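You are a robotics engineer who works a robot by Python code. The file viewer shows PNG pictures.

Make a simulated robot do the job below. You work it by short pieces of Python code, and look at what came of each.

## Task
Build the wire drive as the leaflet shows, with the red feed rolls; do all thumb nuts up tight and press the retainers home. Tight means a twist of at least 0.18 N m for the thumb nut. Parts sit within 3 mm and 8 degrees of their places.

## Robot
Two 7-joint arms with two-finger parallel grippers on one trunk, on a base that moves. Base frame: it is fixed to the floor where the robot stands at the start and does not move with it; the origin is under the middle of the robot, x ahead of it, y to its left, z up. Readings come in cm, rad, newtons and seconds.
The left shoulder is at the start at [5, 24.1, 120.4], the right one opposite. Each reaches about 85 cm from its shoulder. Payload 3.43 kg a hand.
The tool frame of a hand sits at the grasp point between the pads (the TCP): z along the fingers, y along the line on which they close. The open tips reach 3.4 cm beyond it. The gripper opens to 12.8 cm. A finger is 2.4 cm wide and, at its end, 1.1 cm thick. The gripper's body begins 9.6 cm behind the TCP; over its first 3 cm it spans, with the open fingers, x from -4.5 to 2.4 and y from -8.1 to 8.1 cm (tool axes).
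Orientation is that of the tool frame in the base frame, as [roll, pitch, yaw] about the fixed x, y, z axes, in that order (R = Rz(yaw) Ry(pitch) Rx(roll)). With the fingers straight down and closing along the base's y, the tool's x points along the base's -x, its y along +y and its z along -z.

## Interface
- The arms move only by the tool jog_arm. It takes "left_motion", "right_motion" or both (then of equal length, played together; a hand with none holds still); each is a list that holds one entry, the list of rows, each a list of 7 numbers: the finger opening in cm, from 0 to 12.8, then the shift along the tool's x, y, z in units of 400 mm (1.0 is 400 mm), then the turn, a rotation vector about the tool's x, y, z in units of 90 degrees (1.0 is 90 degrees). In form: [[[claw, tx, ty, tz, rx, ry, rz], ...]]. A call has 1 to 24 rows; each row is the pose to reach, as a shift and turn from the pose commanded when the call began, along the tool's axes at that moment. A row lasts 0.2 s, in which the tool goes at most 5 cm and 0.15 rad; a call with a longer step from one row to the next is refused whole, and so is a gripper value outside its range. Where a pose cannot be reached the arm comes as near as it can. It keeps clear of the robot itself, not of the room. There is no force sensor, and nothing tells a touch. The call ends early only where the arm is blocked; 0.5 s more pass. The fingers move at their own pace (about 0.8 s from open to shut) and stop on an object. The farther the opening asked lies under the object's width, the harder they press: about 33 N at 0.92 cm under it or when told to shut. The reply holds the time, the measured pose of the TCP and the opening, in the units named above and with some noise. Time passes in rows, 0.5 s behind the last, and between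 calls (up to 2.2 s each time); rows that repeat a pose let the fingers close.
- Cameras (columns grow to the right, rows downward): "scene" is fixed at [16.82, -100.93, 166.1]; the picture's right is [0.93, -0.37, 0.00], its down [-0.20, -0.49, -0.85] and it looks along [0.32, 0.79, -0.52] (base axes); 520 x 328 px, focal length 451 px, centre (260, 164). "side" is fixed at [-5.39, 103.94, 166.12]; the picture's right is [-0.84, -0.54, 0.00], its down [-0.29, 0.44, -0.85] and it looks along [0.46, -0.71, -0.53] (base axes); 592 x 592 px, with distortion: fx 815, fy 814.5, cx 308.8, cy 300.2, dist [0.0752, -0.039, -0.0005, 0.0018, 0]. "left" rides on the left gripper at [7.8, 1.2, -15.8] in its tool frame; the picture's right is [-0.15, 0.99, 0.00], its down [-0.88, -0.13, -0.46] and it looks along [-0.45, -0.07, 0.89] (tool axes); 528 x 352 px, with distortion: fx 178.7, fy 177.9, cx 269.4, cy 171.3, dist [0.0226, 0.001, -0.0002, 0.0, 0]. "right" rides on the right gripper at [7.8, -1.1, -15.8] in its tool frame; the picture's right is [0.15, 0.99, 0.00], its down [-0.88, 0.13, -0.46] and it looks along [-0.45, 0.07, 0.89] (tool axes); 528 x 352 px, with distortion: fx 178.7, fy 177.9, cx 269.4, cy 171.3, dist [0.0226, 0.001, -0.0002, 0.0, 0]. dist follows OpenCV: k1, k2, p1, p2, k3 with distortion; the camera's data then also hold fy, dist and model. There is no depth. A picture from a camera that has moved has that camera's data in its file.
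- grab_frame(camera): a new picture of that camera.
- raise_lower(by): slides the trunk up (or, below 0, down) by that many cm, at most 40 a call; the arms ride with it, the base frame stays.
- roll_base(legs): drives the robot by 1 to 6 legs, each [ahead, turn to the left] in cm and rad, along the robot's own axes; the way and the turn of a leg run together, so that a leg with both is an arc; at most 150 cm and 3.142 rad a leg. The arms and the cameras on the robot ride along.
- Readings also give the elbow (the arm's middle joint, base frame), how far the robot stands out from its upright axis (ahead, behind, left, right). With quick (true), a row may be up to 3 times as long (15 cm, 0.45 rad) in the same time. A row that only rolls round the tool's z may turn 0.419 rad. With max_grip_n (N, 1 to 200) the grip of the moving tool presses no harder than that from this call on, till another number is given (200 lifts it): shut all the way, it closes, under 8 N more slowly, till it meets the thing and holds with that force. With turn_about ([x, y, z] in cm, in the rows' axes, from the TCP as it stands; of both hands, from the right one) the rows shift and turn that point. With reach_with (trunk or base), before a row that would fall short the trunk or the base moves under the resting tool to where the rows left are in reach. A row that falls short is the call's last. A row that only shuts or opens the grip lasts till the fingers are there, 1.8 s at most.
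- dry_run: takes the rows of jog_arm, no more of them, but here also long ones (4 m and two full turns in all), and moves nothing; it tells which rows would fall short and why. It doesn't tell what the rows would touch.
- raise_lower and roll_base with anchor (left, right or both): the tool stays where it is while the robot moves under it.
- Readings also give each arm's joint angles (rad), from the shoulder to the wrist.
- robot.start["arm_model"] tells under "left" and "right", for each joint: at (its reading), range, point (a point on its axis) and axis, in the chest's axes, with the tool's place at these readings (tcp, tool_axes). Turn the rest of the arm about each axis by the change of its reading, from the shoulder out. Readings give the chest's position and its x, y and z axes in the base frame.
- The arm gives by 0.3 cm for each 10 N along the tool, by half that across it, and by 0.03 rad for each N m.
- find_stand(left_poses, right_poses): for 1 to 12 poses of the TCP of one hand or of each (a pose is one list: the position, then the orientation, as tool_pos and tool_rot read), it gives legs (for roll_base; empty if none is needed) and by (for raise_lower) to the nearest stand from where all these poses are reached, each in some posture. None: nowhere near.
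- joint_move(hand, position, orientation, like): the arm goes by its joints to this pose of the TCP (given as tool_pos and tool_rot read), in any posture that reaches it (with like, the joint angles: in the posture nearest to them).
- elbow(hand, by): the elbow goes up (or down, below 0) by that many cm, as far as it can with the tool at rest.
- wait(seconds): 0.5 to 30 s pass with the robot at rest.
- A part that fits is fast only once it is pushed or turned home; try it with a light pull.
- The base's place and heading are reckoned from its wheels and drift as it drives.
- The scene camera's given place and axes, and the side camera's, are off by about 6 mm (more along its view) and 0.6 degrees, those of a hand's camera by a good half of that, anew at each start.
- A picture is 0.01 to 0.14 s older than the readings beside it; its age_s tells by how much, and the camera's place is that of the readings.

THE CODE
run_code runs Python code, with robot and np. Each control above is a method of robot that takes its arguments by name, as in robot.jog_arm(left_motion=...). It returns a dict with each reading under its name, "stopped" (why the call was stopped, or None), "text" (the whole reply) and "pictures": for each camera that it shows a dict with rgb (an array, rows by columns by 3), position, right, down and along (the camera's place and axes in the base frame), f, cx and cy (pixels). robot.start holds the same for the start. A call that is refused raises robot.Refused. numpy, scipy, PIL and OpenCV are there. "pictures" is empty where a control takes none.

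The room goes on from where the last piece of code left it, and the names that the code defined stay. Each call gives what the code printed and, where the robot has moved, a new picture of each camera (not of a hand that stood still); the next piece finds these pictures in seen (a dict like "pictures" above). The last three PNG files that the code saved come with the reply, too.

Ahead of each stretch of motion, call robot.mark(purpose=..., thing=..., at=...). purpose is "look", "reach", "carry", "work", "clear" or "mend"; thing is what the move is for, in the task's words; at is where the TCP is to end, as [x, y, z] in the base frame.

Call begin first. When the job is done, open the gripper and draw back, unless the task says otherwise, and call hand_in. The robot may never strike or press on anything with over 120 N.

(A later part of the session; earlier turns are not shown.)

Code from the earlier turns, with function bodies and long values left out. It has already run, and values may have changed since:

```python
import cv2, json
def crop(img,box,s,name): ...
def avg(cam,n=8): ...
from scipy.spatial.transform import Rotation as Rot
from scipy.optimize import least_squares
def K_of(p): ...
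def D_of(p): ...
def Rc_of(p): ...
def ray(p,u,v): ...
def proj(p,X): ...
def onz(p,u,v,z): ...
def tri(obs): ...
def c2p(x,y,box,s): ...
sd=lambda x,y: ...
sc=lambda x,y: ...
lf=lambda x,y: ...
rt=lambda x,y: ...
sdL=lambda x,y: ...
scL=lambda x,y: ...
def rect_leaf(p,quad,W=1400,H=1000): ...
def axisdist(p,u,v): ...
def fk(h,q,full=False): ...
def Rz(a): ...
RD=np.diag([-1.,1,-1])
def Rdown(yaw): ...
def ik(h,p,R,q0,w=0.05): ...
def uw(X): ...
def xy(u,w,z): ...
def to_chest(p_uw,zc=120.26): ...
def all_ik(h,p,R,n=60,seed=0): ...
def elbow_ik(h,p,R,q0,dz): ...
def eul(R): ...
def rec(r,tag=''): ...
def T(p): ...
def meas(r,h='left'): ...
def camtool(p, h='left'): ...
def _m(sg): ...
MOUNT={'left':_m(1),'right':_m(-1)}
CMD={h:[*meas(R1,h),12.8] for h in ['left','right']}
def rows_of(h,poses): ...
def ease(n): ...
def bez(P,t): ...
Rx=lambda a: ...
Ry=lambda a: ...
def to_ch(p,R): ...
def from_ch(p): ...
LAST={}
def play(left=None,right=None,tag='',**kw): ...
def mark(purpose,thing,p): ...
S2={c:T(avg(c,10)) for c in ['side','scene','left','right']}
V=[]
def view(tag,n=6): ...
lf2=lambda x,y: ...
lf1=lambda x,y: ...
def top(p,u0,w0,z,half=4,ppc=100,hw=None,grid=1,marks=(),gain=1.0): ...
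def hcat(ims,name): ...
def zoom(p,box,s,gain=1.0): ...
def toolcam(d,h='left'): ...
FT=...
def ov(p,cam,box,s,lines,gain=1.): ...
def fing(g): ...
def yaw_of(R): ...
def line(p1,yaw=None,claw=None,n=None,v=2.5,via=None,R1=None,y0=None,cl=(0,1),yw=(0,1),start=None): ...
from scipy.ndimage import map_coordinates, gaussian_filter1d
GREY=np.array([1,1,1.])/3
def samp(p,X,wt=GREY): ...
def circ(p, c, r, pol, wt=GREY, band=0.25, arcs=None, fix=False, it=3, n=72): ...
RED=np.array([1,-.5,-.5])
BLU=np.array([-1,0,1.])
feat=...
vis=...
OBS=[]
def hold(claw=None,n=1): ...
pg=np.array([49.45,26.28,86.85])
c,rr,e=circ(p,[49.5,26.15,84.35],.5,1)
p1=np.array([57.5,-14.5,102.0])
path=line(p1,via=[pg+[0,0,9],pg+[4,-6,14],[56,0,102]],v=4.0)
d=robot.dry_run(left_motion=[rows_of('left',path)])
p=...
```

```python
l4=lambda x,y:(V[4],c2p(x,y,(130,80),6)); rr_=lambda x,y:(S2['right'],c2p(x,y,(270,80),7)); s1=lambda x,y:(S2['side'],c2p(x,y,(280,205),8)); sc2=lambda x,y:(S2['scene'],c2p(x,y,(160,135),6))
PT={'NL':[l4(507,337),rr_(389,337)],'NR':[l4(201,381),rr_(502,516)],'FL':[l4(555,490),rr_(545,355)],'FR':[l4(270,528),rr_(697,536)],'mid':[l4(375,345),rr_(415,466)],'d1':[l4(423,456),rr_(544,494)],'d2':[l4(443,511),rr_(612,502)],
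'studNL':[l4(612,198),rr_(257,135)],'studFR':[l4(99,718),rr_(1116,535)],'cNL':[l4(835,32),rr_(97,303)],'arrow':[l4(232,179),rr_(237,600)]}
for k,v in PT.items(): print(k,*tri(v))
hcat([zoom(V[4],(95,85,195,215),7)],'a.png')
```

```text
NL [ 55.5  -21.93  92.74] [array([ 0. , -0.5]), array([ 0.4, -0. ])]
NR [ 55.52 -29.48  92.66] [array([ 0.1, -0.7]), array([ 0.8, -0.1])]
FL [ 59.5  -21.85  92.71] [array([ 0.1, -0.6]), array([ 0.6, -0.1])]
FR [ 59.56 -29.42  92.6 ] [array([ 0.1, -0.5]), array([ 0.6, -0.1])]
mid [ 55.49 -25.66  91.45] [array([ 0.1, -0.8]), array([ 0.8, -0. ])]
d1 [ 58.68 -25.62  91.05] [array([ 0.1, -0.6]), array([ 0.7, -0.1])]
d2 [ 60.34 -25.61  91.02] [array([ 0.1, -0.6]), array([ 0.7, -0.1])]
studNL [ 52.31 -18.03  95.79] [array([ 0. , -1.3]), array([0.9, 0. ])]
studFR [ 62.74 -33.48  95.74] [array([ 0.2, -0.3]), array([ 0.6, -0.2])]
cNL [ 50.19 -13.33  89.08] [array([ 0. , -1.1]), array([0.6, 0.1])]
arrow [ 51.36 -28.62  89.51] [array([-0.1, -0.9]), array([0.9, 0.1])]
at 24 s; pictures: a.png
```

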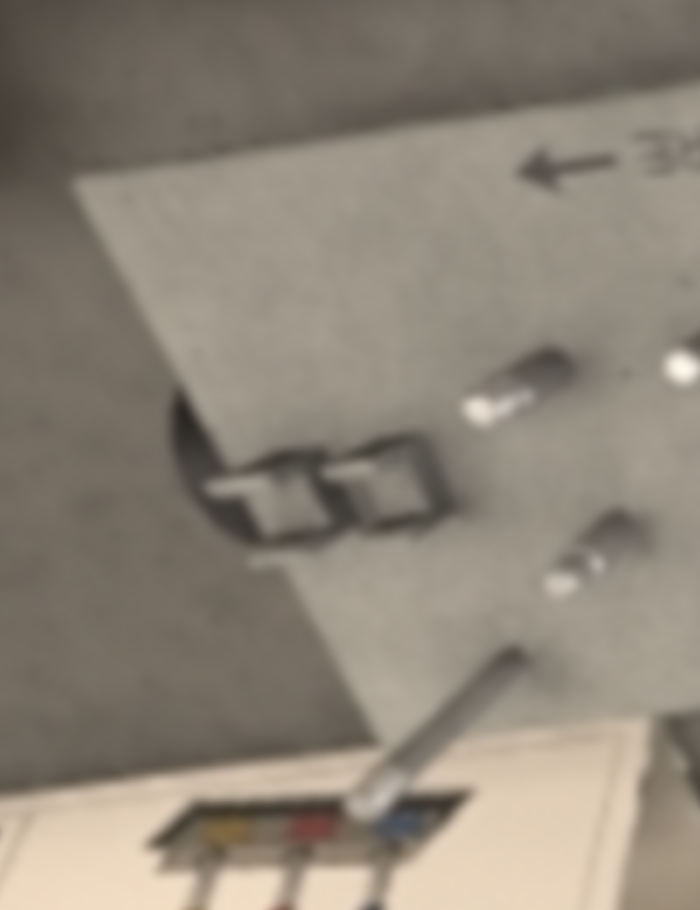

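```python
import itertools
def selfmask(gap,extra=()):
    m=np.zeros((352,528),np.uint8);tc=toolcam(DM)
    cv2.fillPoly(m,[np.int32([[0,352],[0,345],[92,268],[105,243],[125,228],[432,194],[452,212],[455,240],[528,300],[528,352]])],1)
    def box(x0,x1,y0,y1,z0,z1):
        q=proj(tc,np.array(list(itertools.product((x0,x1),(y0,y1),(z0,z1)))));cv2.fillConvexPoly(m,cv2.convexHull(np.int32(q)),1)
    for s in(-1,1):
        box(-1.3,1.3,s*gap/2,s*(gap/2+1.25),-1,3.5);box(-1.4,1.4,s*gap/2,s*(gap/2+2.1),-9,-.2)
    for e in extra: box(*e)
    return cv2.dilate(m,np.ones((7,7),np.uint8))
DM=np.zeros(6)
def setpose(p,pos,R):
    q=dict(p);q.update(position=pos,right=R[:,0],down=R[:,1],along=R[:,2]);return q
def corr(p,dm,dv):
    a,A=camtool(p);A=Rot.from_rotvec(dv[3:]).as_matrix()@A;a=a+dv[:3]
    q=setpose(p,a+A@(MOUNT['left'][0]+dm[:3]),A@MOUNT['left'][1]@Rot.from_rotvec(dm[3:]).as_matrix());q['tp']=a;q['tR']=A;return q
def nudge(p,d): return setpose(p,p['position']+d[:3],Rot.from_rotvec(d[3:]).as_matrix()@Rc_of(p))
PM=dict(u=57.5,w=-25.67,z=89.2,yaw=0.,hu=7.4,hw=12.4,su=2.0,sw=3.78,hs=3.5,hm=2.3,d1=1.17,d2=2.83,hd=1.8,tu=5.2,tw=7.7,ht=6.6)
def pl(X,m=None):
    m=m or PM;return np.array(X,float)@Rz(m['yaw']).T+[m['u'],m['w'],m['z']]
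def pin(k,m=None):
    m=m or PM
    return pl({'NL':[-m['su'],m['sw'],m['hs']],'NR':[-m['su'],-m['sw'],m['hs']],'FL':[m['su'],m['sw'],m['hs']],'FR':[m['su'],-m['sw'],m['hs']],'mid':[-m['su'],0,m['hm']],'d1':[m['d1'],0,m['hd']],'d2':[m['d2'],0,m['hd']],'studNL':[-m['tu'],m['tw'],m['ht']],'studFR':[m['tu'],-m['tw'],m['ht']]}[k],m)
def edge_obs(p,mask=None,sides='NFLR',band=3.,step=0.5):
    out=[];g=p['rgbf']@GREY;s=np.arange(-band,band+.01,.1)
    for sd_ in sides:
        if sd_ in'NF': t=np.arange(-PM['hw']+.6,PM['hw']-.5,step);X=np.c_[np.full(len(t),PM['hu']*(1 if sd_=='F' else -1)),t,0*t];nn=np.array([1. if sd_=='F' else -1,0,0]);tt=np.array([0,1.,0])
        else: t=np.arange(-PM['hu']+.6,PM['hu']-.5,step);X=np.c_[t,np.full(len(t),PM['hw']*(1 if sd_=='L' else -1)),0*t];nn=np.array([0,1. if sd_=='L' else -1,0]);tt=np.array([1.,0,0])
        a=proj(p,pl(X));tg=proj(p,pl(X+.1*tt))-a;tg/=np.linalg.norm(tg,axis=1)[:,None];n=np.c_[tg[:,1],-tg[:,0]];n*=np.sign(((proj(p,pl(X+.1*nn))-a)*n).sum(1))[:,None]
        for ai,ni,ti in zip(a,n,tg):
            if not(6<ai[0]<g.shape[1]-6 and 6<ai[1]<g.shape[0]-6) or (mask is not None and mask[int(ai[1]),int(ai[0])]):continue
            I=np.mean([map_coordinates(g,(ai+o*ti+s[:,None]*ni).T[::-1],order=1) for o in(-1,0,1)],0);d=-gaussian_filter1d(I,5,order=1,mode='nearest')*10;j=d.argmax()
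            if 2<j<len(s)-3 and d[j]>5: out.append((sd_,ai+s[j]*ni))
    return out
def edge_res(p,eo,m=None):
    m=m or PM
    if not eo: return np.zeros(0)
    uv=np.array([e[1] for e in eo]);n=cv2.undistortPoints(uv[:,None,:],K_of(p),D_of(p))[:,0];d=np.c_[n,np.ones(len(n))]@Rc_of(p).T;res=np.zeros(len(eo));sds=np.array([e[0] for e in eo])
    for k,(a,b) in {'N':([-1,-1],[-1,1]),'F':([1,-1],[1,1]),'L':([-1,1],[1,1]),'R':([-1,-1],[1,-1])}.items():
        A,B=pl([[a[0]*m['hu'],a[1]*m['hw'],0],[b[0]*m['hu'],b[1]*m['hw'],0]],m)-p['position'];N=np.cross(A,B);Nc=Rc_of(p).T@N
        res[sds==k]=d[sds==k]@N/np.hypot(*Nc[:2])*p['f']
    return res
def plate_lines():
    L=[pl([[a*PM['hu'],b*PM['hw'],0] for a,b in[(-1,-1),(-1,0),(-1,1),(1,1),(1,0),(1,-1),(-1,-1)]])]
    for k in['NL','NR','FL','FR','mid','d1','d2','studNL','studFR']:
        t=pin(k);L+=[[t,[t[0],t[1],PM['z']]],[t]]
    return L
EO={4:edge_obs(V[4],selfmask(2.1,[(-2.2,2.2,-2.2,2.2,3.5,4.8)])),0:edge_obs(V[0],selfmask(12.8))}
for i in EO:
    e=edge_res(V[i],EO[i]);print(i,{k:(sum(x[0]==k for x in EO[i]),np.median([a for a,x in zip(e,EO[i]) if x[0]==k] or [0]).round(2)) for k in 'NFLR'})
ov(V[4],V[4],(95,75,295,205),6,plate_lines()).save('a.png')
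ov(S2['right'],S2['right'],(270,80,450,240),6,plate_lines()).save('b.png')
```

```text
4 {'N': (48, np.float64(1.57)), 'F': (16, np.float64(0.9)), 'L': (13, np.float64(0.5)), 'R': (26, np.float64(0.68))}
0 {'N': (48, np.float64(0.1)), 'F': (46, np.float64(0.2)), 'L': (27, np.float64(-0.1)), 'R': (26, np.float64(1.98))}
at 24 s; pictures: a.png, b.png
```

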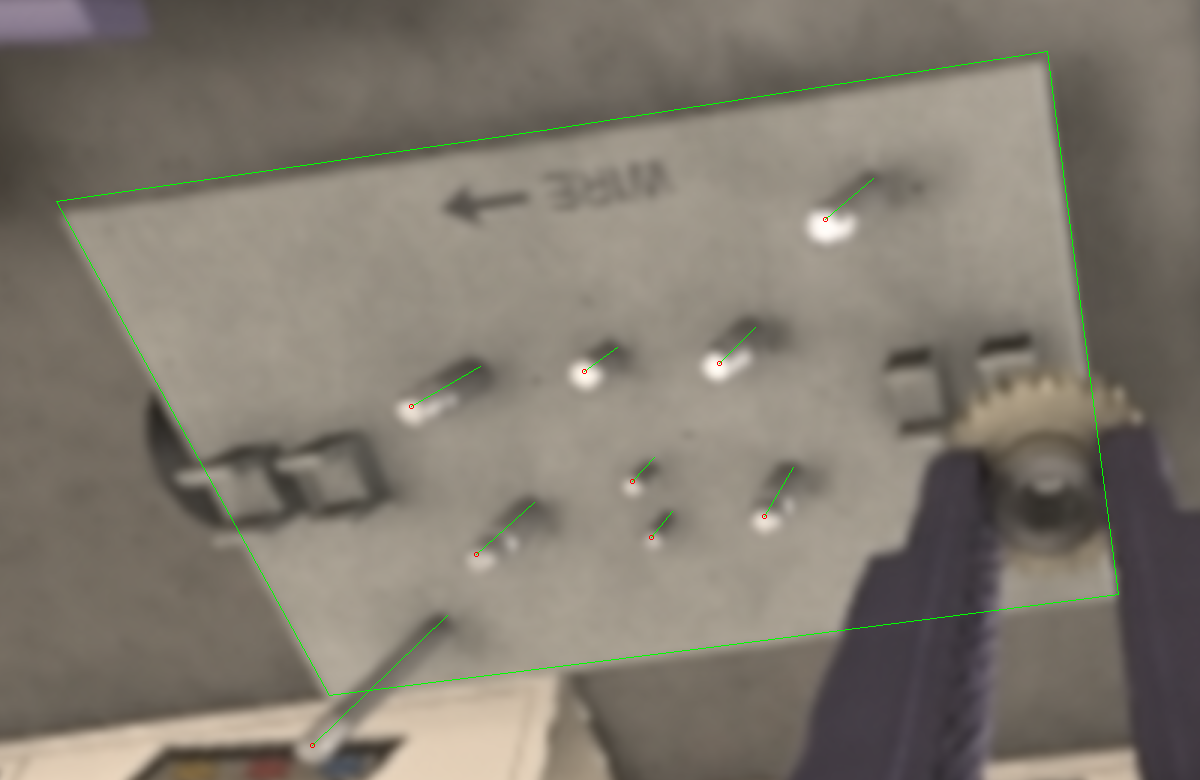

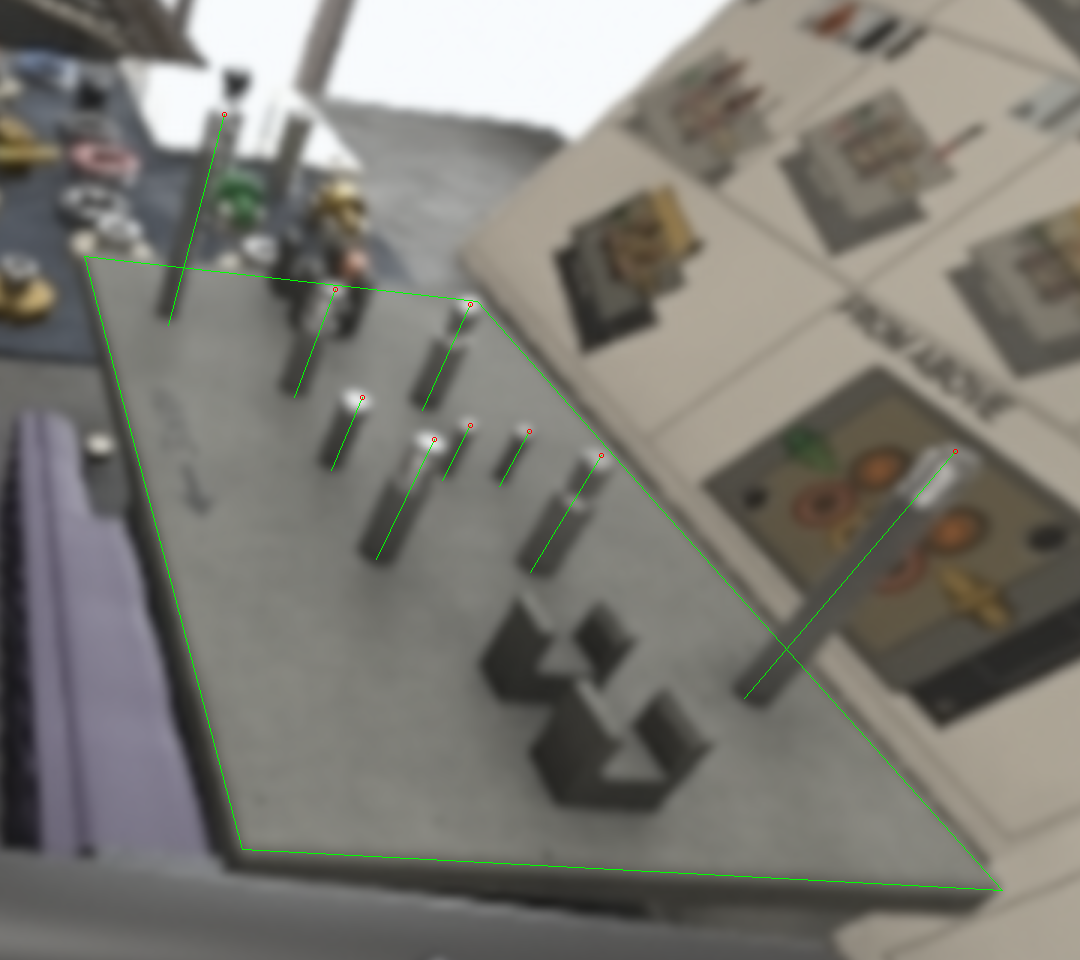

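```python
vis2={3:['gearA','gearB','pinion','red2','Th1','Th2','blue'],4:['gearA','gearB','gearC','pinion','red2','red1','Th1','Th2','sp1','sp2']}
for i,ks in vis2.items():
    for k in ks:
        c,rr,pol,wt=feat[k];c,rr,e=circ(V[i],c,rr,pol,wt,band=.3);print(i,k,c,round(rr,2),round(e,3))
        if e<0.06: OBS.append((i,k,proj(V[i],c)))
POBS=[(4,k,np.array(v[0][1])) for k,v in PT.items() if k not in('cNL','arrow')]+[('R',k,np.array(v[1][1])) for k,v in PT.items() if k not in('cNL','arrow')]
EO['R']=edge_obs(S2['right'],None,'NFR',band=2.)
DV={};DR=np.zeros(6);FP={k:np.array(v[0],float) for k,v in feat.items()}
PKEYS=list(PM)
def BA(verbose=True):
    global DM,DR
    vs=sorted({o[0] for o in OBS+POBS if o[0]!='R'}|{k for k in EO if k!='R'});fk_=sorted({o[1] for o in OBS})
    pm0=dict(PM)
    def un(x):
        dm=x[:6];dr=x[6:12];m=dict(zip(PKEYS,x[12:12+len(PKEYS)]));o=12+len(PKEYS)
        dv={v:x[o+6*i:o+6*i+6] for i,v in enumerate(vs)};o+=6*len(vs);fp={k:x[o+3*i:o+3*i+3] for i,k in enumerate(fk_)};return dm,dr,m,dv,fp
    def f(x,rep=False):
        dm,dr,m,dv,fp=un(x);cam={v:corr(V[v],dm,dv[v]) for v in vs};cam['R']=nudge(S2['right'],dr);tc=toolcam(dm)
        R_={'mount':dm/np.r_[[.25]*3,[.005]*3],'right':dr/np.r_[[.3]*3,[.006]*3],'view':np.concatenate([dv[v]/np.r_[[.07]*3,[.0012]*3] for v in vs]),
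        'pts':np.concatenate([(proj(cam[v],fp[k])-uv)/.3 for v,k,uv in OBS]),'pins':np.concatenate([(proj(cam[v],pin(k,m))-uv)/(.6 if 'stud' in k else .3) for v,k,uv in POBS]),
        'edges':np.concatenate([edge_res(cam[v],EO[v],m)/.8 for v in EO]),'tips':np.concatenate([(proj(tc,X)-uv)/.35 for X,uv in FT]),'pm':np.array([(m[k]-pm0[k])/.5 for k in PKEYS])}
        if rep: return R_
        return np.concatenate(list(R_.values()))
    x0=np.r_[DM,DR,[PM[k] for k in PKEYS],np.concatenate([DV.get(v,np.zeros(6)) for v in vs]),np.concatenate([FP[k] for k in fk_])]
    so=least_squares(f,x0,loss='soft_l1',x_scale='jac');DM,DR,m,dv,fp=un(so.x);PM.update(m);DV.update(dv);FP.update(fp)
    if verbose:
        print({k:round(float(np.sqrt(np.mean(v**2))),2) for k,v in f(so.x,True).items()});print('mount',DM[:3],DM[3:]*1000,'right',DR[:3],DR[3:]*1000);print({k:round(float(v),3) for k,v in PM.items()})
        for v in vs: print(v,DV[v][:3],DV[v][3:]*1000, 'true-cmd',(corr(V[v],DM,DV[v])['tp']-V[v]['cmd'][0]) if V[v]['cmd'] else '')
        for k in fk_: print(k,FP[k],end=' | ')
BA()
```

```text
3 gearA [47.15  6.07 84.35] 0.5 0.032
3 gearB [54.72  1.03 84.35] 0.46 0.029
3 pinion [49.41 -4.71 84.35] 0.37 0.027
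3 red2 [55.82 13.71 83.4 ] 1.21 0.018
3 Th1 [50.32 12.2  84.7 ] 0.24 0.014
3 Th2 [49.84 13.71 84.7 ] 0.24 0.013
3 blue [53.96 31.75 83.4 ] 1.26 0.014
4 gearA [47.1   6.17 84.35] 0.5 0.015
4 gearB [54.61  1.16 84.35] 0.53 0.014
4 gearC [61.91  0.55 84.35] 0.48 0.029
4 pinion [49.32 -4.54 84.35] 0.39 0.015
4 red2 [55.69 13.85 83.4 ] 1.19 0.029
4 red1 [67.6  -4.42 83.4 ] 1.11 0.016
4 Th1 [50.32 12.07 84.7 ] 0.23 0.026
4 Th2 [49.83 13.56 84.7 ] 0.24 0.013
4 sp1 [62.51 14.17 87.08] 0.36 0.03
4 sp2 [66.86 14.68 87.08] 0.34 0.026
{'mount': 0.24, 'right': 0.93, 'view': 0.67, 'pts': 0.23, 'pins': 0.65, 'edges': 0.41, 'tips': 0.74, 'pm': 0.37}
mount [ 0.1  -0.03  0.04] [-0.64 -0.04  1.8 ] right [ 0.14 -0.54 -0.32] [-4.59  1.01  1.46]
{'u': 57.629, 'w': -26.015, 'z': 88.723, 'yaw': 0.001, 'hu': 7.469, 'hw': 12.664, 'su': 2.043, 'sw': 3.857, 'hs': 3.387, 'hm': 2.137, 'd1': 1.187, 'd2': 2.852, 'hd': 1.722, 'tu': 5.257, 'tw': 7.907, 'ht': 6.546}
0 [ 0.08  0.06 -0.07] [ 2.53 -0.3   1.6 ] true-cmd 
1 [0.02 0.02 0.01] [ 0.27 -0.19 -0.41] true-cmd [ 0.06 -0.13 -0.06]
2 [-0.03 -0.06  0.05] [-0.71  0.09 -0.11] true-cmd [-0.04 -0.24  0.03]
3 [-0.01  0.   -0.  ] [ 0.25  0.01 -0.02] true-cmd [ 0.12 -0.16 -0.03]
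4 [-0.05 -0.    0.02] [-1.23  0.36 -0.77] true-cmd [-0.07  0.17 -0.08]
Th1 [50.25 12.1  84.57] | Th2 [49.77 13.62 84.57] | blue [53.78 31.69 83.53] | covh [60.69 33.7  83.66] | gearA [47.01  6.11 84.36] | gearB [54.52  1.1  84.37] | gearC [61.79  0.48 84.39] | gearD [49.4  26.05 84.41] | pinion [49.23 -4.57 84.37] | red1 [67.41 -4.53 83.56] | red2 [55.62 13.74 83.46] | sp1 [62.41 14.02 87.15] | sp2 [66.69 14.41 87.28] |
at 24 s; pictures: none, as the robot has not moved
```

```python
def rview(n=8):
    return nudge(setpose(T(avg('right',n)),S2['right']['position'],Rc_of(S2['right'])),DR)
r=play(left=line([59.65,-22.15,98.7],via=[[59.4,-21,101.5]],v=2.5))
p=view('hoverFL');pr=rview()
pc=corr(p,DM,np.zeros(6))
ov(p,pc,(150,65,370,215),6,plate_lines()).save('a.png')
ov(pr,pr,(290,60,440,190),7,plate_lines()).save('b.png')
```

```text
V5 hoverFL cmd [ 59.65 -22.15  98.7 ] cam-cmd [ 0.12  0.02 -0.09] tcp-cmd [ 0.   -0.01 -0.17] rot mrad [-0.36  1.71  2.23] gap 2.07 q [1.484, 0.262, -1.417, 1.557, 1.485, -1.7, 1.225]
at 25 s; pictures: scene, left, side, a.png, b.png
```

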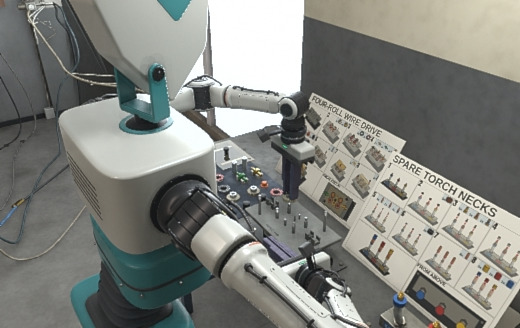

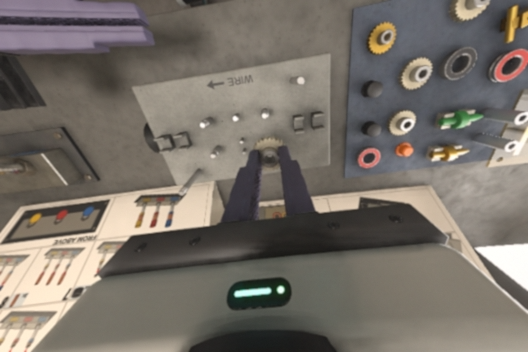

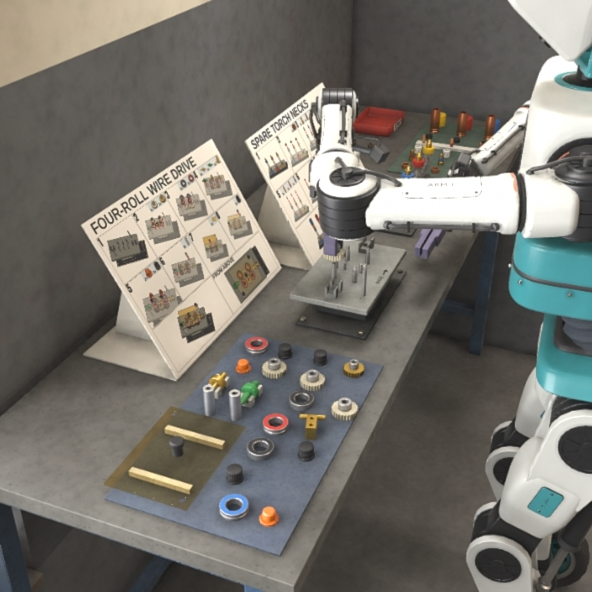

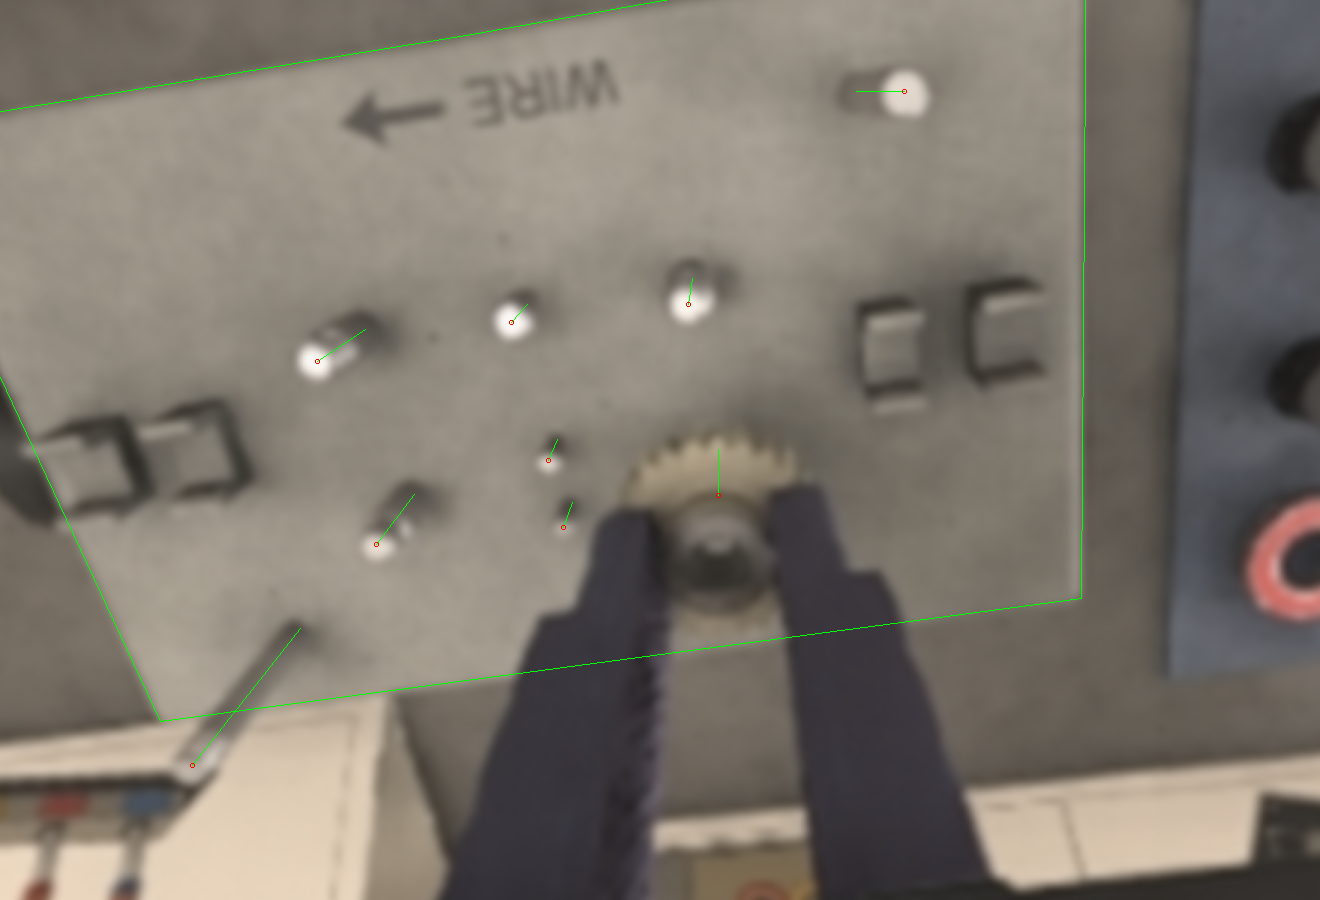

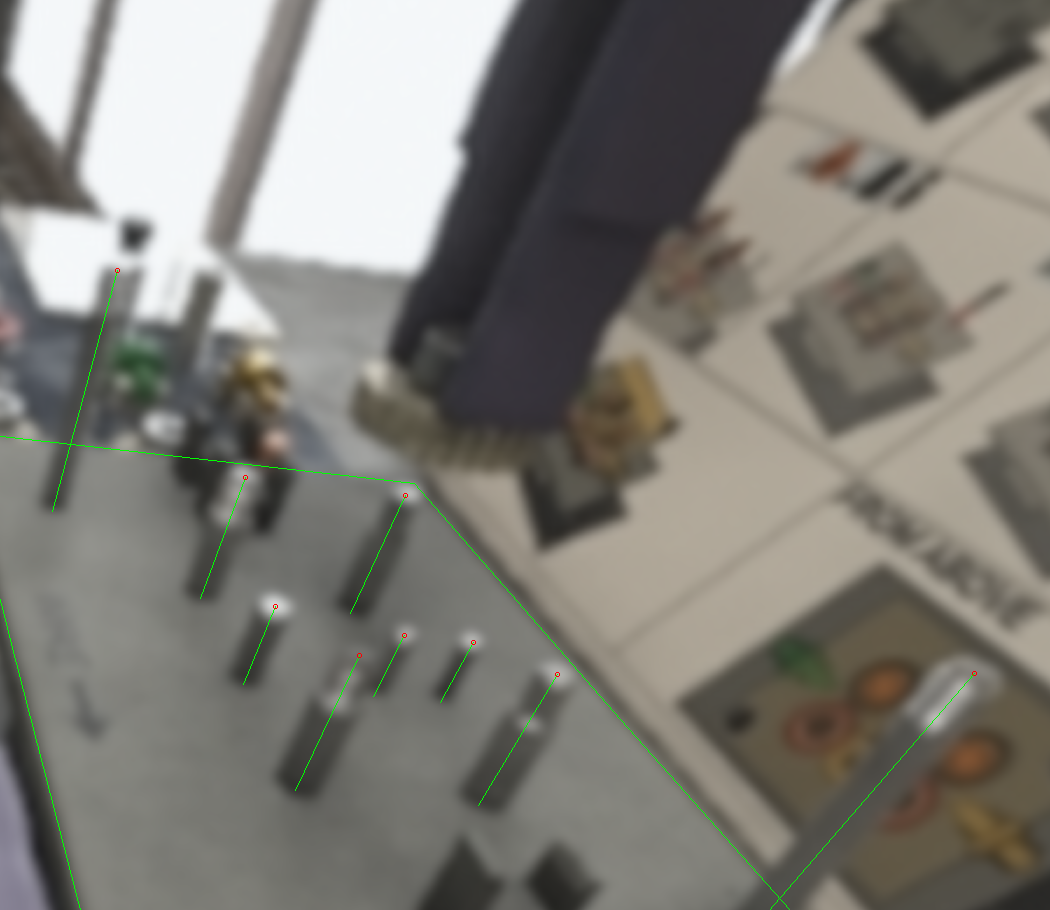

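```python
def blob(p,cam,X,rad=0.55):
    uv=proj(cam,X);R_=rad*cam['f']/((X-cam['position'])@cam['along'])+1.2;g=p['rgbf']@GREY
    for it in range(3):
        yy,xx=np.mgrid[int(uv[1]-R_-2):int(uv[1]+R_+3),int(uv[0]-R_-2):int(uv[0]+R_+3)];m=np.hypot(xx-uv[0],yy-uv[1])<=R_;G=g[yy,xx]
        bg=np.percentile(G[~m],60);pk=G[m].max();w_=np.clip(G-(bg+.35*(pk-bg)),0,None)*m
        if pk-bg<12: return None
        uv=np.array([(w_*xx).sum(),(w_*yy).sum()])/w_.sum()
    return uv
def add_view(i,pins_,mask,feats=(),sides='NFLR'):
    c=corr(V[i],DM,DV.get(i,np.zeros(6)));EO[i]=edge_obs(c,mask,sides)
    for k in pins_:
        uv=blob(V[i],c,pin(k),0.25 if k[0]=='d' else 0.42)
        if uv is not None: POBS.append((i,k,uv));print(k,(uv-proj(c,pin(k))).round(2),end=' ')
    for k in feats:
        _,rr,pol,wt=feat[k];cc,rr,e=circ(c,FP[k],rr,pol,wt)
        if e<0.05: OBS.append((i,k,proj(c,cc)))
    print()
add_view(5,['NL','NR','FR','mid','d1','d2','studNL'],selfmask(2.1,[(-2.2,2.2,-2.2,2.2,3.5,4.8)]),['pinion','gearB','gearC','red1','red2'])
BA();print()
def intool(p):
    q=toolcam(DM);q['rgbf']=p['rgbf'];return q
for i in (3,4,5):
    print(i,circ(intool(V[i]),[0,0,2.44],.52,1), circ(intool(V[i]),[0,0,3.62],1.95,-1,arcs=[(-50,50)],fix=True,band=.3))
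```

```text
NL [-0.04  0.13] NR [-0.39  0.04] FR [0.16 0.54] mid [-0.04 -0.  ] d1 [-0.04  0.52] d2 [-0.24  0.48] studNL [0.18 0.33] 
{'mount': 0.24, 'right': 0.94, 'view': 0.66, 'pts': 0.25, 'pins': 0.66, 'edges': 0.46, 'tips': 0.73, 'pm': 0.02}
mount [ 0.07 -0.06  0.04] [0.81 1.03 1.76] right [ 0.17 -0.54 -0.29] [-4.79  1.88  1.51]
{'u': 57.641, 'w': -26.023, 'z': 88.726, 'yaw': 0.002, 'hu': 7.465, 'hw': 12.65, 'su': 2.055, 'sw': 3.859, 'hs': 3.397, 'hm': 2.145, 'd1': 1.2, 'd2': 2.861, 'hd': 1.733, 'tu': 5.25, 'tw': 7.926, 'ht': 6.551}
0 [ 0.12  0.04 -0.06] [ 1.9  -0.46  1.19] true-cmd 
1 [0.02 0.02 0.01] [ 0.29 -0.2  -0.44] true-cmd [ 0.06 -0.13 -0.06]
2 [-0.04 -0.05  0.04] [-0.64  0.1  -0.15] true-cmd [-0.04 -0.23  0.02]
3 [-0.01  0.01 -0.01] [ 0.36  0.02 -0.06] true-cmd [ 0.11 -0.16 -0.04]
4 [-0.03 -0.02 -0.01] [-2.36  0.07 -1.22] true-cmd [-0.05  0.15 -0.1 ]
5 [-0.02  0.01  0.03] [0.2  0.54 0.51] true-cmd [ 0.11  0.03 -0.06]
Th1 [50.26 12.1  84.52] | Th2 [49.78 13.61 84.52] | blue [53.79 31.7  83.49] | covh [60.71 33.72 83.61] | gearA [47.02  6.1  84.3 ] | gearB [54.54  1.09 84.3 ] | gearC [61.83  0.46 84.3 ] | gearD [49.4  26.06 84.38] | pinion [49.25 -4.61 84.29] | red1 [67.49 -4.56 83.41] | red2 [55.64 13.74 83.41] | sp1 [62.44 14.02 87.09] | sp2 [66.73 14.41 87.21] | 
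3 (array([0.13, 0.01, 2.44]), np.float64(0.5508430463078824), 0.0307319118897465) (array([ 0.25, -0.05,  3.62]), 1.95, 0.037762978704771584)
4 (array([ 0.08, -0.18,  2.44]), np.float64(0.40368896202336857), 0.02031519318588278) (array([ 0.21, -0.12,  3.62]), 1.95, 0.045451756968583314)
5 (array([ 0.17, -0.03,  2.44]), np.float64(0.5892060641584044), 0.05748016366189575) (array([0.25, 0.  , 3.62]), 1.95, 0.03124276859517816)
at 25 s; pictures: none, as the robot has not moved
```

```python
def ring(c,r,R=np.eye(3),n=40):
    a=np.linspace(0,2*np.pi,n);return np.array(c)+np.c_[r*np.cos(a),r*np.sin(a),0*a]@R.T
c5=corr(V[5],DM,DV[5]);tp,tR=c5['tp'],c5['tR'];pr=nudge(setpose(pr,S2['right']['position'],Rc_of(S2['right'])),DR)
gb=tp+tR@[.13,0,4.64];print(gb,pin('FL'))
L=[ring(gb,2.1),ring(gb+[0,0,1],2.1),ring(gb+[0,0,2.2],1.05)]+[np.array(l)@tR.T+tp for l in fing(2.07)]+[np.array(l)@tR.T+tp for l in fing(2.07+2.2)]
ov(pr,pr,(320,85,400,155),14,L+plate_lines()[1:],1.3).save('a.png')
```

```text
[ 59.62 -22.12  94.  ] [ 59.69 -22.16  92.12]
at 25 s; pictures: a.png
```

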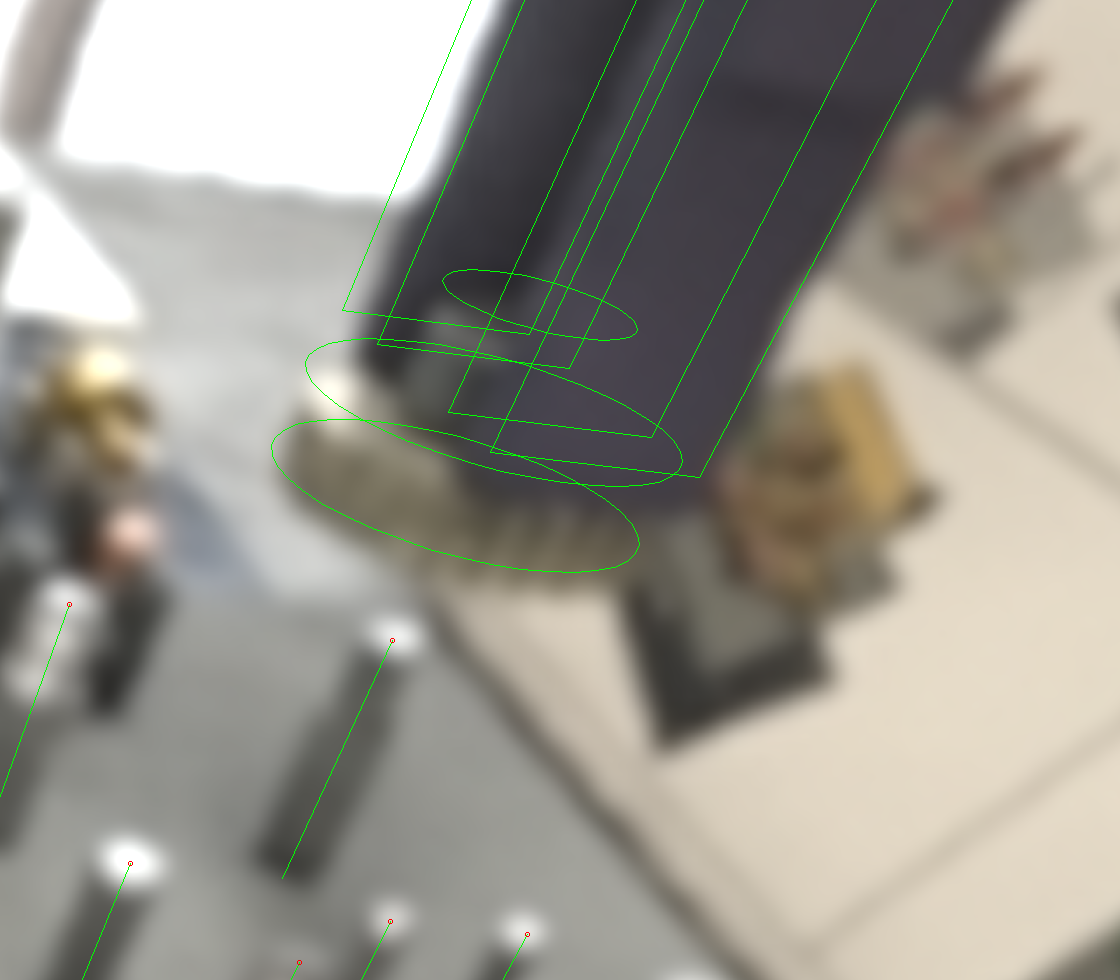

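```python
zoom(pr,(335,100,385,135),24,1.9).save('a.png')
TOBS=[(5,[-1.2,-2.135,3.4],np.array(c2p(700,514,(320,85),14))),(5,[1.2,-2.135,3.4],np.array(c2p(478,492,(320,85),14))),(5,[1.2,2.135,3.4],np.array(c2p(352,352,(320,85),14)))]
import inspect
def BA(verbose=True):
    global DM,DR
    vs=sorted({o[0] for o in OBS+POBS+TOBS if o[0]!='R'}|{k for k in EO if k!='R'});fk_=sorted({o[1] for o in OBS})
    pm0=dict(PM)
    def un(x):
        dm=x[:6];dr=x[6:12];m=dict(zip(PKEYS,x[12:12+len(PKEYS)]));o=12+len(PKEYS)
        dv={v:x[o+6*i:o+6*i+6] for i,v in enumerate(vs)};o+=6*len(vs);fp={k:x[o+3*i:o+3*i+3] for i,k in enumerate(fk_)};return dm,dr,m,dv,fp
    def f(x,rep=False):
        dm,dr,m,dv,fp=un(x);cam={v:corr(V[v],dm,dv[v]) for v in vs};cam['R']=nudge(S2['right'],dr);tc=toolcam(dm)
        R_={'mount':dm/np.r_[[.25]*3,[.005]*3],'right':dr/np.r_[[.3]*3,[.006]*3],'view':np.concatenate([dv[v]/np.r_[[.07]*3,[.002]*3] for v in vs]),
        'pts':np.concatenate([(proj(cam[v],fp[k])-uv)/.3 for v,k,uv in OBS]),'pins':np.concatenate([(proj(cam[v],pin(k,m))-uv)/(.6 if 'stud' in k else .3) for v,k,uv in POBS]),
        'edges':np.concatenate([edge_res(cam[v],EO[v],m)/(1.2 if v!=0 else 3) for v in EO]),'tips':np.concatenate([(proj(tc,X)-uv)/.35 for X,uv in FT]),'pm':np.array([(m[k]-pm0[k])/.5 for k in PKEYS]),
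        'toolR':np.concatenate([(proj(cam['R'],cam[v]['tp']+cam[v]['tR']@X)-uv)/.5 for v,X,uv in TOBS])}
        if rep: return R_
        return np.concatenate(list(R_.values()))
    x0=np.r_[DM,DR,[PM[k] for k in PKEYS],np.concatenate([DV.get(v,np.zeros(6)) for v in vs]),np.concatenate([FP[k] for k in fk_])]
    so=least_squares(f,x0,loss='soft_l1',x_scale='jac');DM,DR,m,dv,fp=un(so.x);PM.update(m);DV.update(dv);FP.update(fp)
    if verbose:
        rr=f(so.x,True);print({k:round(float(np.sqrt(np.mean(v**2))),2) for k,v in rr.items()},rr['toolR']*.5,rr['tips']*.35);print('mount',DM[:3],DM[3:]*1000,'right',DR[:3],DR[3:]*1000);print({k:round(float(v),3) for k,v in PM.items()})
        for v in vs: print(v,DV[v][:3],DV[v][3:]*1000, 'true-cmd',(corr(V[v],DM,DV[v])['tp']-V[v]['cmd'][0]) if V[v]['cmd'] else '')
        for k in fk_: print(k,FP[k],end=' | ')
        print()
BA()
c5=corr(V[5],DM,DV[5]);tp,tR=c5['tp'],c5['tR'];pr=nudge(setpose(pr,S2['right']['position'],Rc_of(S2['right'])),DR)
zt_=corr(V[3],DM,DV[3])['tp'][2]-FP['gearD'][2];gi=circ(intool(V[3]),[0,0,zt_],.52,1)[0];print(gi)
gb=tp+tR@(gi+[0,0,2.2]);print(gb,pin('FL'))
L=[ring(gb,2.1),ring(gb+[0,0,1],2.1),ring(gb+[0,0,2.2],1.05)]+[np.array(l)@tR.T+tp for l in fing(2.07)]+[np.array(l)@tR.T+tp for l in fing(2.07+2.2)]
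ov(pr,pr,(320,85,400,155),14,L+plate_lines()[1:],1.3).save('b.png')
```

```text
{'mount': 0.2, 'right': 0.5, 'view': 0.45, 'pts': 0.22, 'pins': 0.63, 'edges': 0.28, 'tips': 0.79, 'pm': 0.26, 'toolR': 1.1} [-0.15  0.04  0.72 -0.17 -0.89 -0.67] [ 0.15  0.43  0.12 -0.25 -0.08 -0.38 -0.36  0.22]
mount [ 0.1  -0.03 -0.  ] [0.2  0.12 1.45] right [ 0.23 -0.1  -0.08] [-4.52  1.48  1.24]
{'u': 57.536, 'w': -25.903, 'z': 89.131, 'yaw': 0.002, 'hu': 7.366, 'hw': 12.467, 'su': 2.029, 'sw': 3.805, 'hs': 3.361, 'hm': 2.125, 'd1': 1.179, 'd2': 2.816, 'hd': 1.721, 'tu': 5.183, 'tw': 7.808, 'ht': 6.475}
0 [ 0.08  0.05 -0.03] [ 1.21 -1.35  0.93] true-cmd 
1 [0.02 0.02 0.02] [ 0.43 -0.46 -0.73] true-cmd [ 0.06 -0.14 -0.06]
2 [-0.03 -0.06  0.02] [-1.41  0.26 -0.31] true-cmd [-0.04 -0.24  0.  ]
3 [-0.01 -0.   -0.01] [ 0.47  0.05 -0.08] true-cmd [ 0.11 -0.17 -0.04]
4 [-0.01 -0.07 -0.  ] [-1.16  0.31 -0.76] true-cmd [-0.04  0.11 -0.1 ]
5 [-0.02  0.05 -0.01] [0.58 0.9  0.27] true-cmd [ 0.1   0.07 -0.1 ]
Th1 [50.24 12.08 84.56] | Th2 [49.77 13.59 84.55] | blue [53.79 31.7  83.5 ] | covh [60.71 33.71 83.64] | gearA [47.    6.07 84.35] | gearB [54.52  1.07 84.37] | gearC [61.8   0.43 84.38] | gearD [49.39 26.05 84.39] | pinion [49.23 -4.63 84.36] | red1 [67.44 -4.59 83.52] | red2 [55.63 13.72 83.44] | sp1 [62.43 14.   87.13] | sp2 [66.72 14.39 87.25] | 
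[0.14 0.01 2.42]
[ 59.6  -22.07  93.98] [ 59.56 -22.09  92.49]
at 25 s; pictures: a.png, b.png
```

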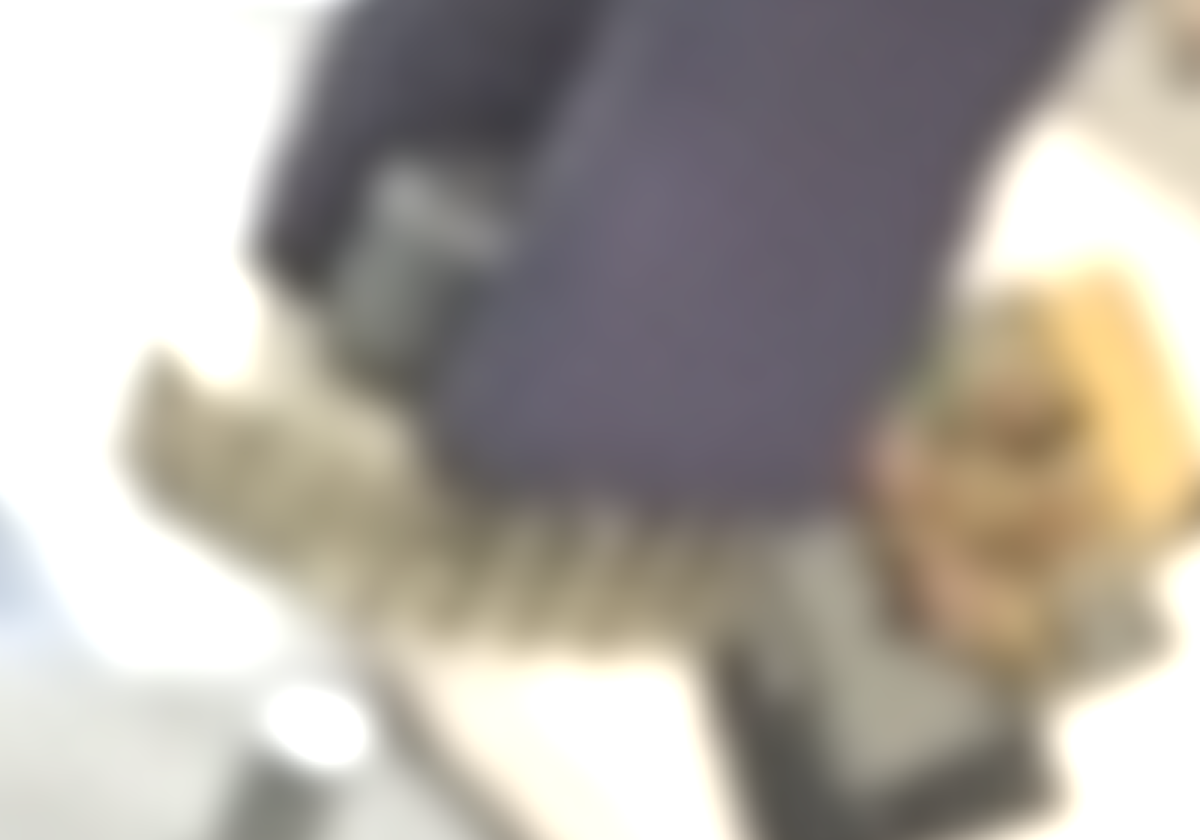

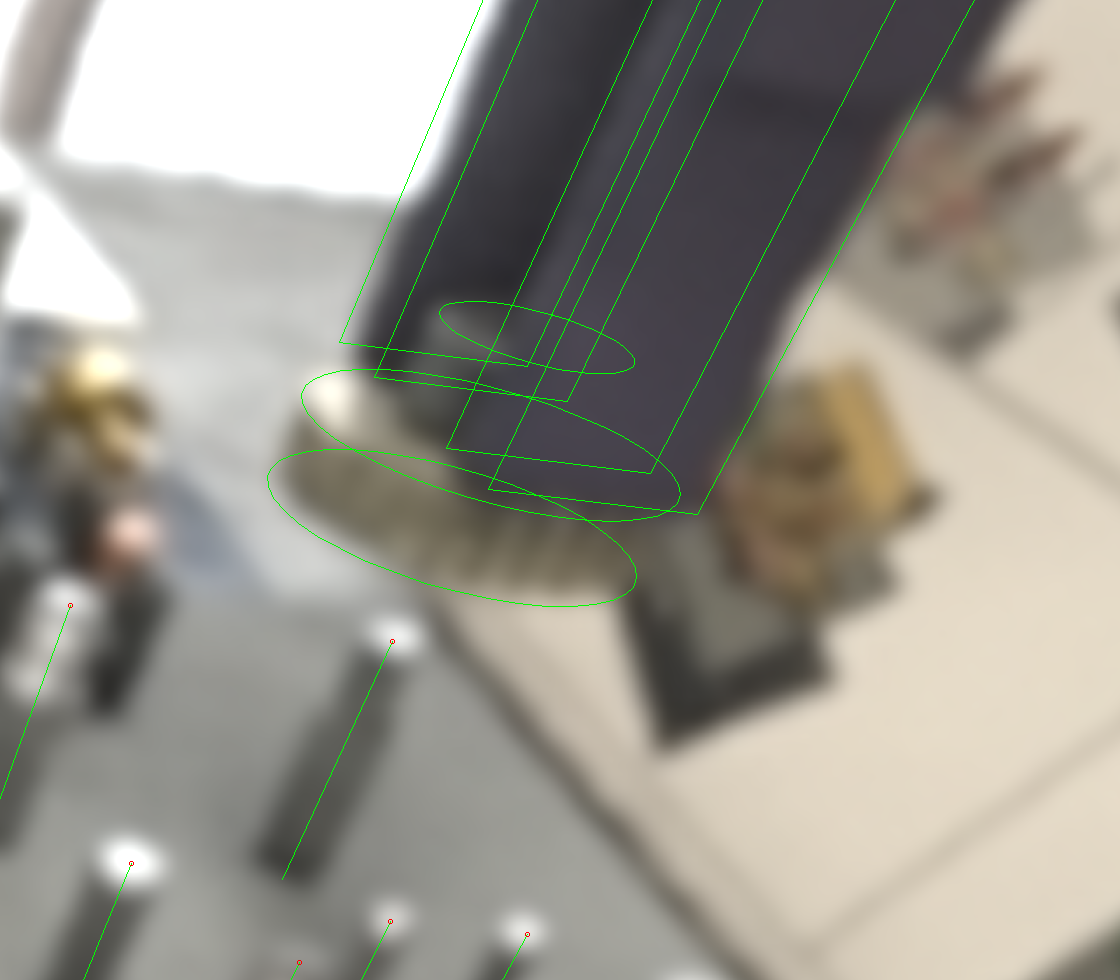

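```python
def lag():
    p=T(robot.grab_frame(camera='left')['pictures']['left']);a,A=camtool(p);b,_=meas(LAST['r']);c=CMD['left']
    d=a-c[0];print('  cmd',c[0],'cam-cmd',d,'tcp-cmd',b-c[0],'rot',Rot.from_matrix(A@c[1].T).as_rotvec()*1000,'gap',LAST['r']['left_finger_gap']);return .65*d+.35*(b-c[0])
def down(xy_,zs,lim=0.12,v=1.0):
    for z in zs:
        r=play(left=line([xy_[0],xy_[1],z],v=v));d=lag()
        if r['stopped'] or d[2]>lim: print('contact at',z);return False
    return True
ok=down([59.61,-22.17],[96.75,95.6,94.2])
p=view('FLdown');pr=rview()
hcat([zoom(p,(225,110,315,200),7,1.3),zoom(pr,(310,85,400,175),7,1.3)],'a.png')
```

```text
cmd [ 59.61 -22.17  96.75] cam-cmd [-0.1  -0.07 -0.04] tcp-cmd [-0.03 -0.03 -0.04] rot [0.96 2.51 4.93] gap 2.07
  cmd [ 59.61 -22.17  95.6 ] cam-cmd [ 0.04 -0.13 -0.1 ] tcp-cmd [ 0.04  0.02 -0.02] rot [-1.45  3.16  0.95] gap 2.07
  cmd [ 59.61 -22.17  94.2 ] cam-cmd [ 0.08 -0.02  0.09] tcp-cmd [ 0.04 -0.01  0.03] rot [0.83 3.89 2.66] gap 2.07
V6 FLdown cmd [ 59.61 -22.17  94.2 ] cam-cmd [ 0.08 -0.02  0.09] tcp-cmd [ 0.04 -0.01  0.03] rot mrad [0.83 3.89 2.66] gap 2.07 q [1.44, 0.267, -1.482, 1.553, 1.445, -1.621, 1.22]
at 28 s; pictures: scene, left, side, a.png
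```

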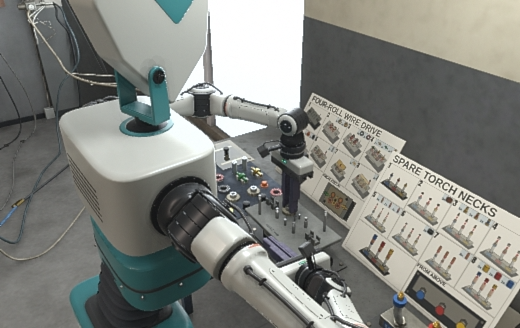

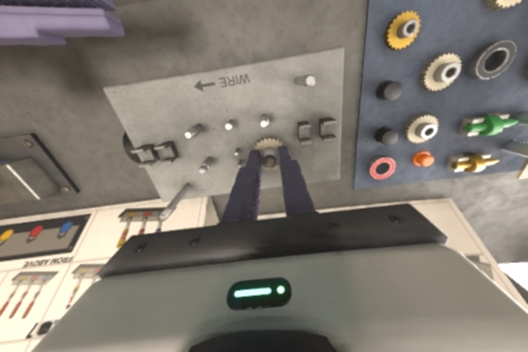

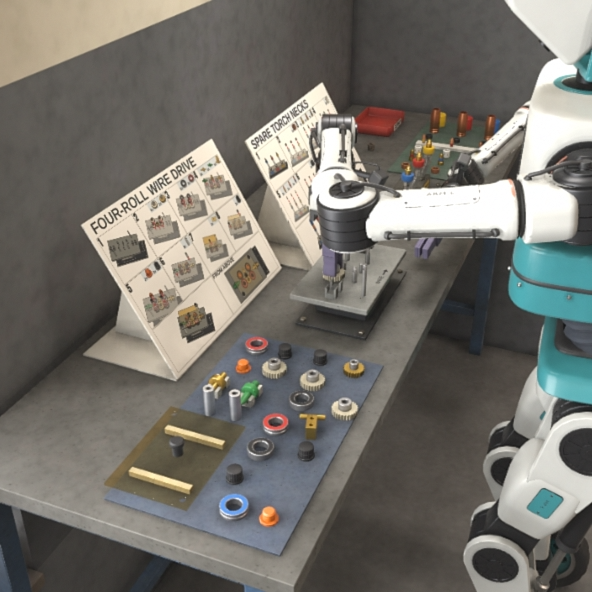

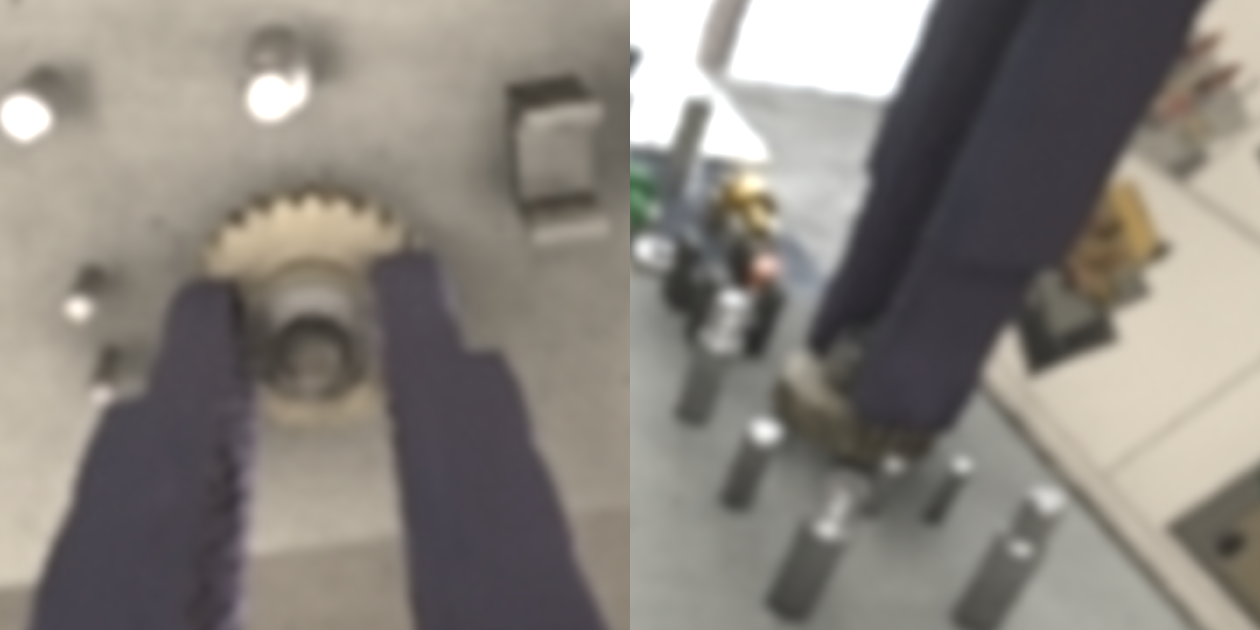

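```python
ok=down([59.61,-22.17],[93.55])
p=view('FLseat')
def loc(i,mask,sides='NFLR',pins_=(),verbose=True):
    # pose of view i from the plate's edges and pin tops, with the readings as a prior
    dv=np.zeros(6)
    for it in range(2):
        c=corr(V[i],DM,dv);eo=edge_obs(c,mask,sides,band=3 if it==0 else 2);po=[(k,blob(V[i],c,pin(k),0.25 if k[0]=='d' else 0.42)) for k in pins_];po=[x for x in po if x[1] is not None]
        def f(x):
            c=corr(V[i],DM,x);return np.r_[x/np.r_[[.1]*3,[.002]*3],edge_res(c,eo)/.8,np.ravel([(proj(c,pin(k))-uv)/.4 for k,uv in po])]
        dv=least_squares(f,dv,loss='soft_l1',x_scale='jac').x
    c=corr(V[i],DM,dv);c['dv']=dv
    if verbose: print('  loc',i,'tool',c['tp'],'true-cmd',c['tp']-V[i]['cmd'][0],'rot',Rot.from_matrix(c['tR']@V[i]['cmd'][1].T).as_rotvec()*1000,'n',len(eo),len(po),'rms',np.std(edge_res(c,eo)).round(2))
    return c
mk=selfmask(2.1,[(-2.2,2.2,-2.2,2.2,3.5,4.8)])
for i in (5,6,7): loc(i,mk,pins_=['NL','NR','FR','mid','d1'])
```

```text
cmd [ 59.61 -22.17  93.55] cam-cmd [ 0.03 -0.13  0.39] tcp-cmd [-0.06  0.06  0.52] rot [0.07 1.14 2.83] gap 2.07
contact at 93.55
V7 FLseat cmd [ 59.61 -22.17  93.55] cam-cmd [ 0.03 -0.13  0.39] tcp-cmd [-0.06  0.06  0.52] rot mrad [0.07 1.14 2.83] gap 2.07 q [1.433, 0.267, -1.487, 1.553, 1.436, -1.616, 1.22]
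  loc 5 tool [ 59.75 -22.08  98.63] true-cmd [ 0.1   0.07 -0.07] rot [0.02 2.42 2.4 ] n 113 5 rms 0.25
  loc 6 tool [ 59.74 -22.11  94.27] true-cmd [0.13 0.06 0.07] rot [0.9  4.8  2.74] n 117 5 rms 0.28
  loc 7 tool [ 59.71 -22.09  93.93] true-cmd [0.1  0.08 0.38] rot [0.71 2.11 3.34] n 117 5 rms 0.27
at 29 s; pictures: scene, left, side
```

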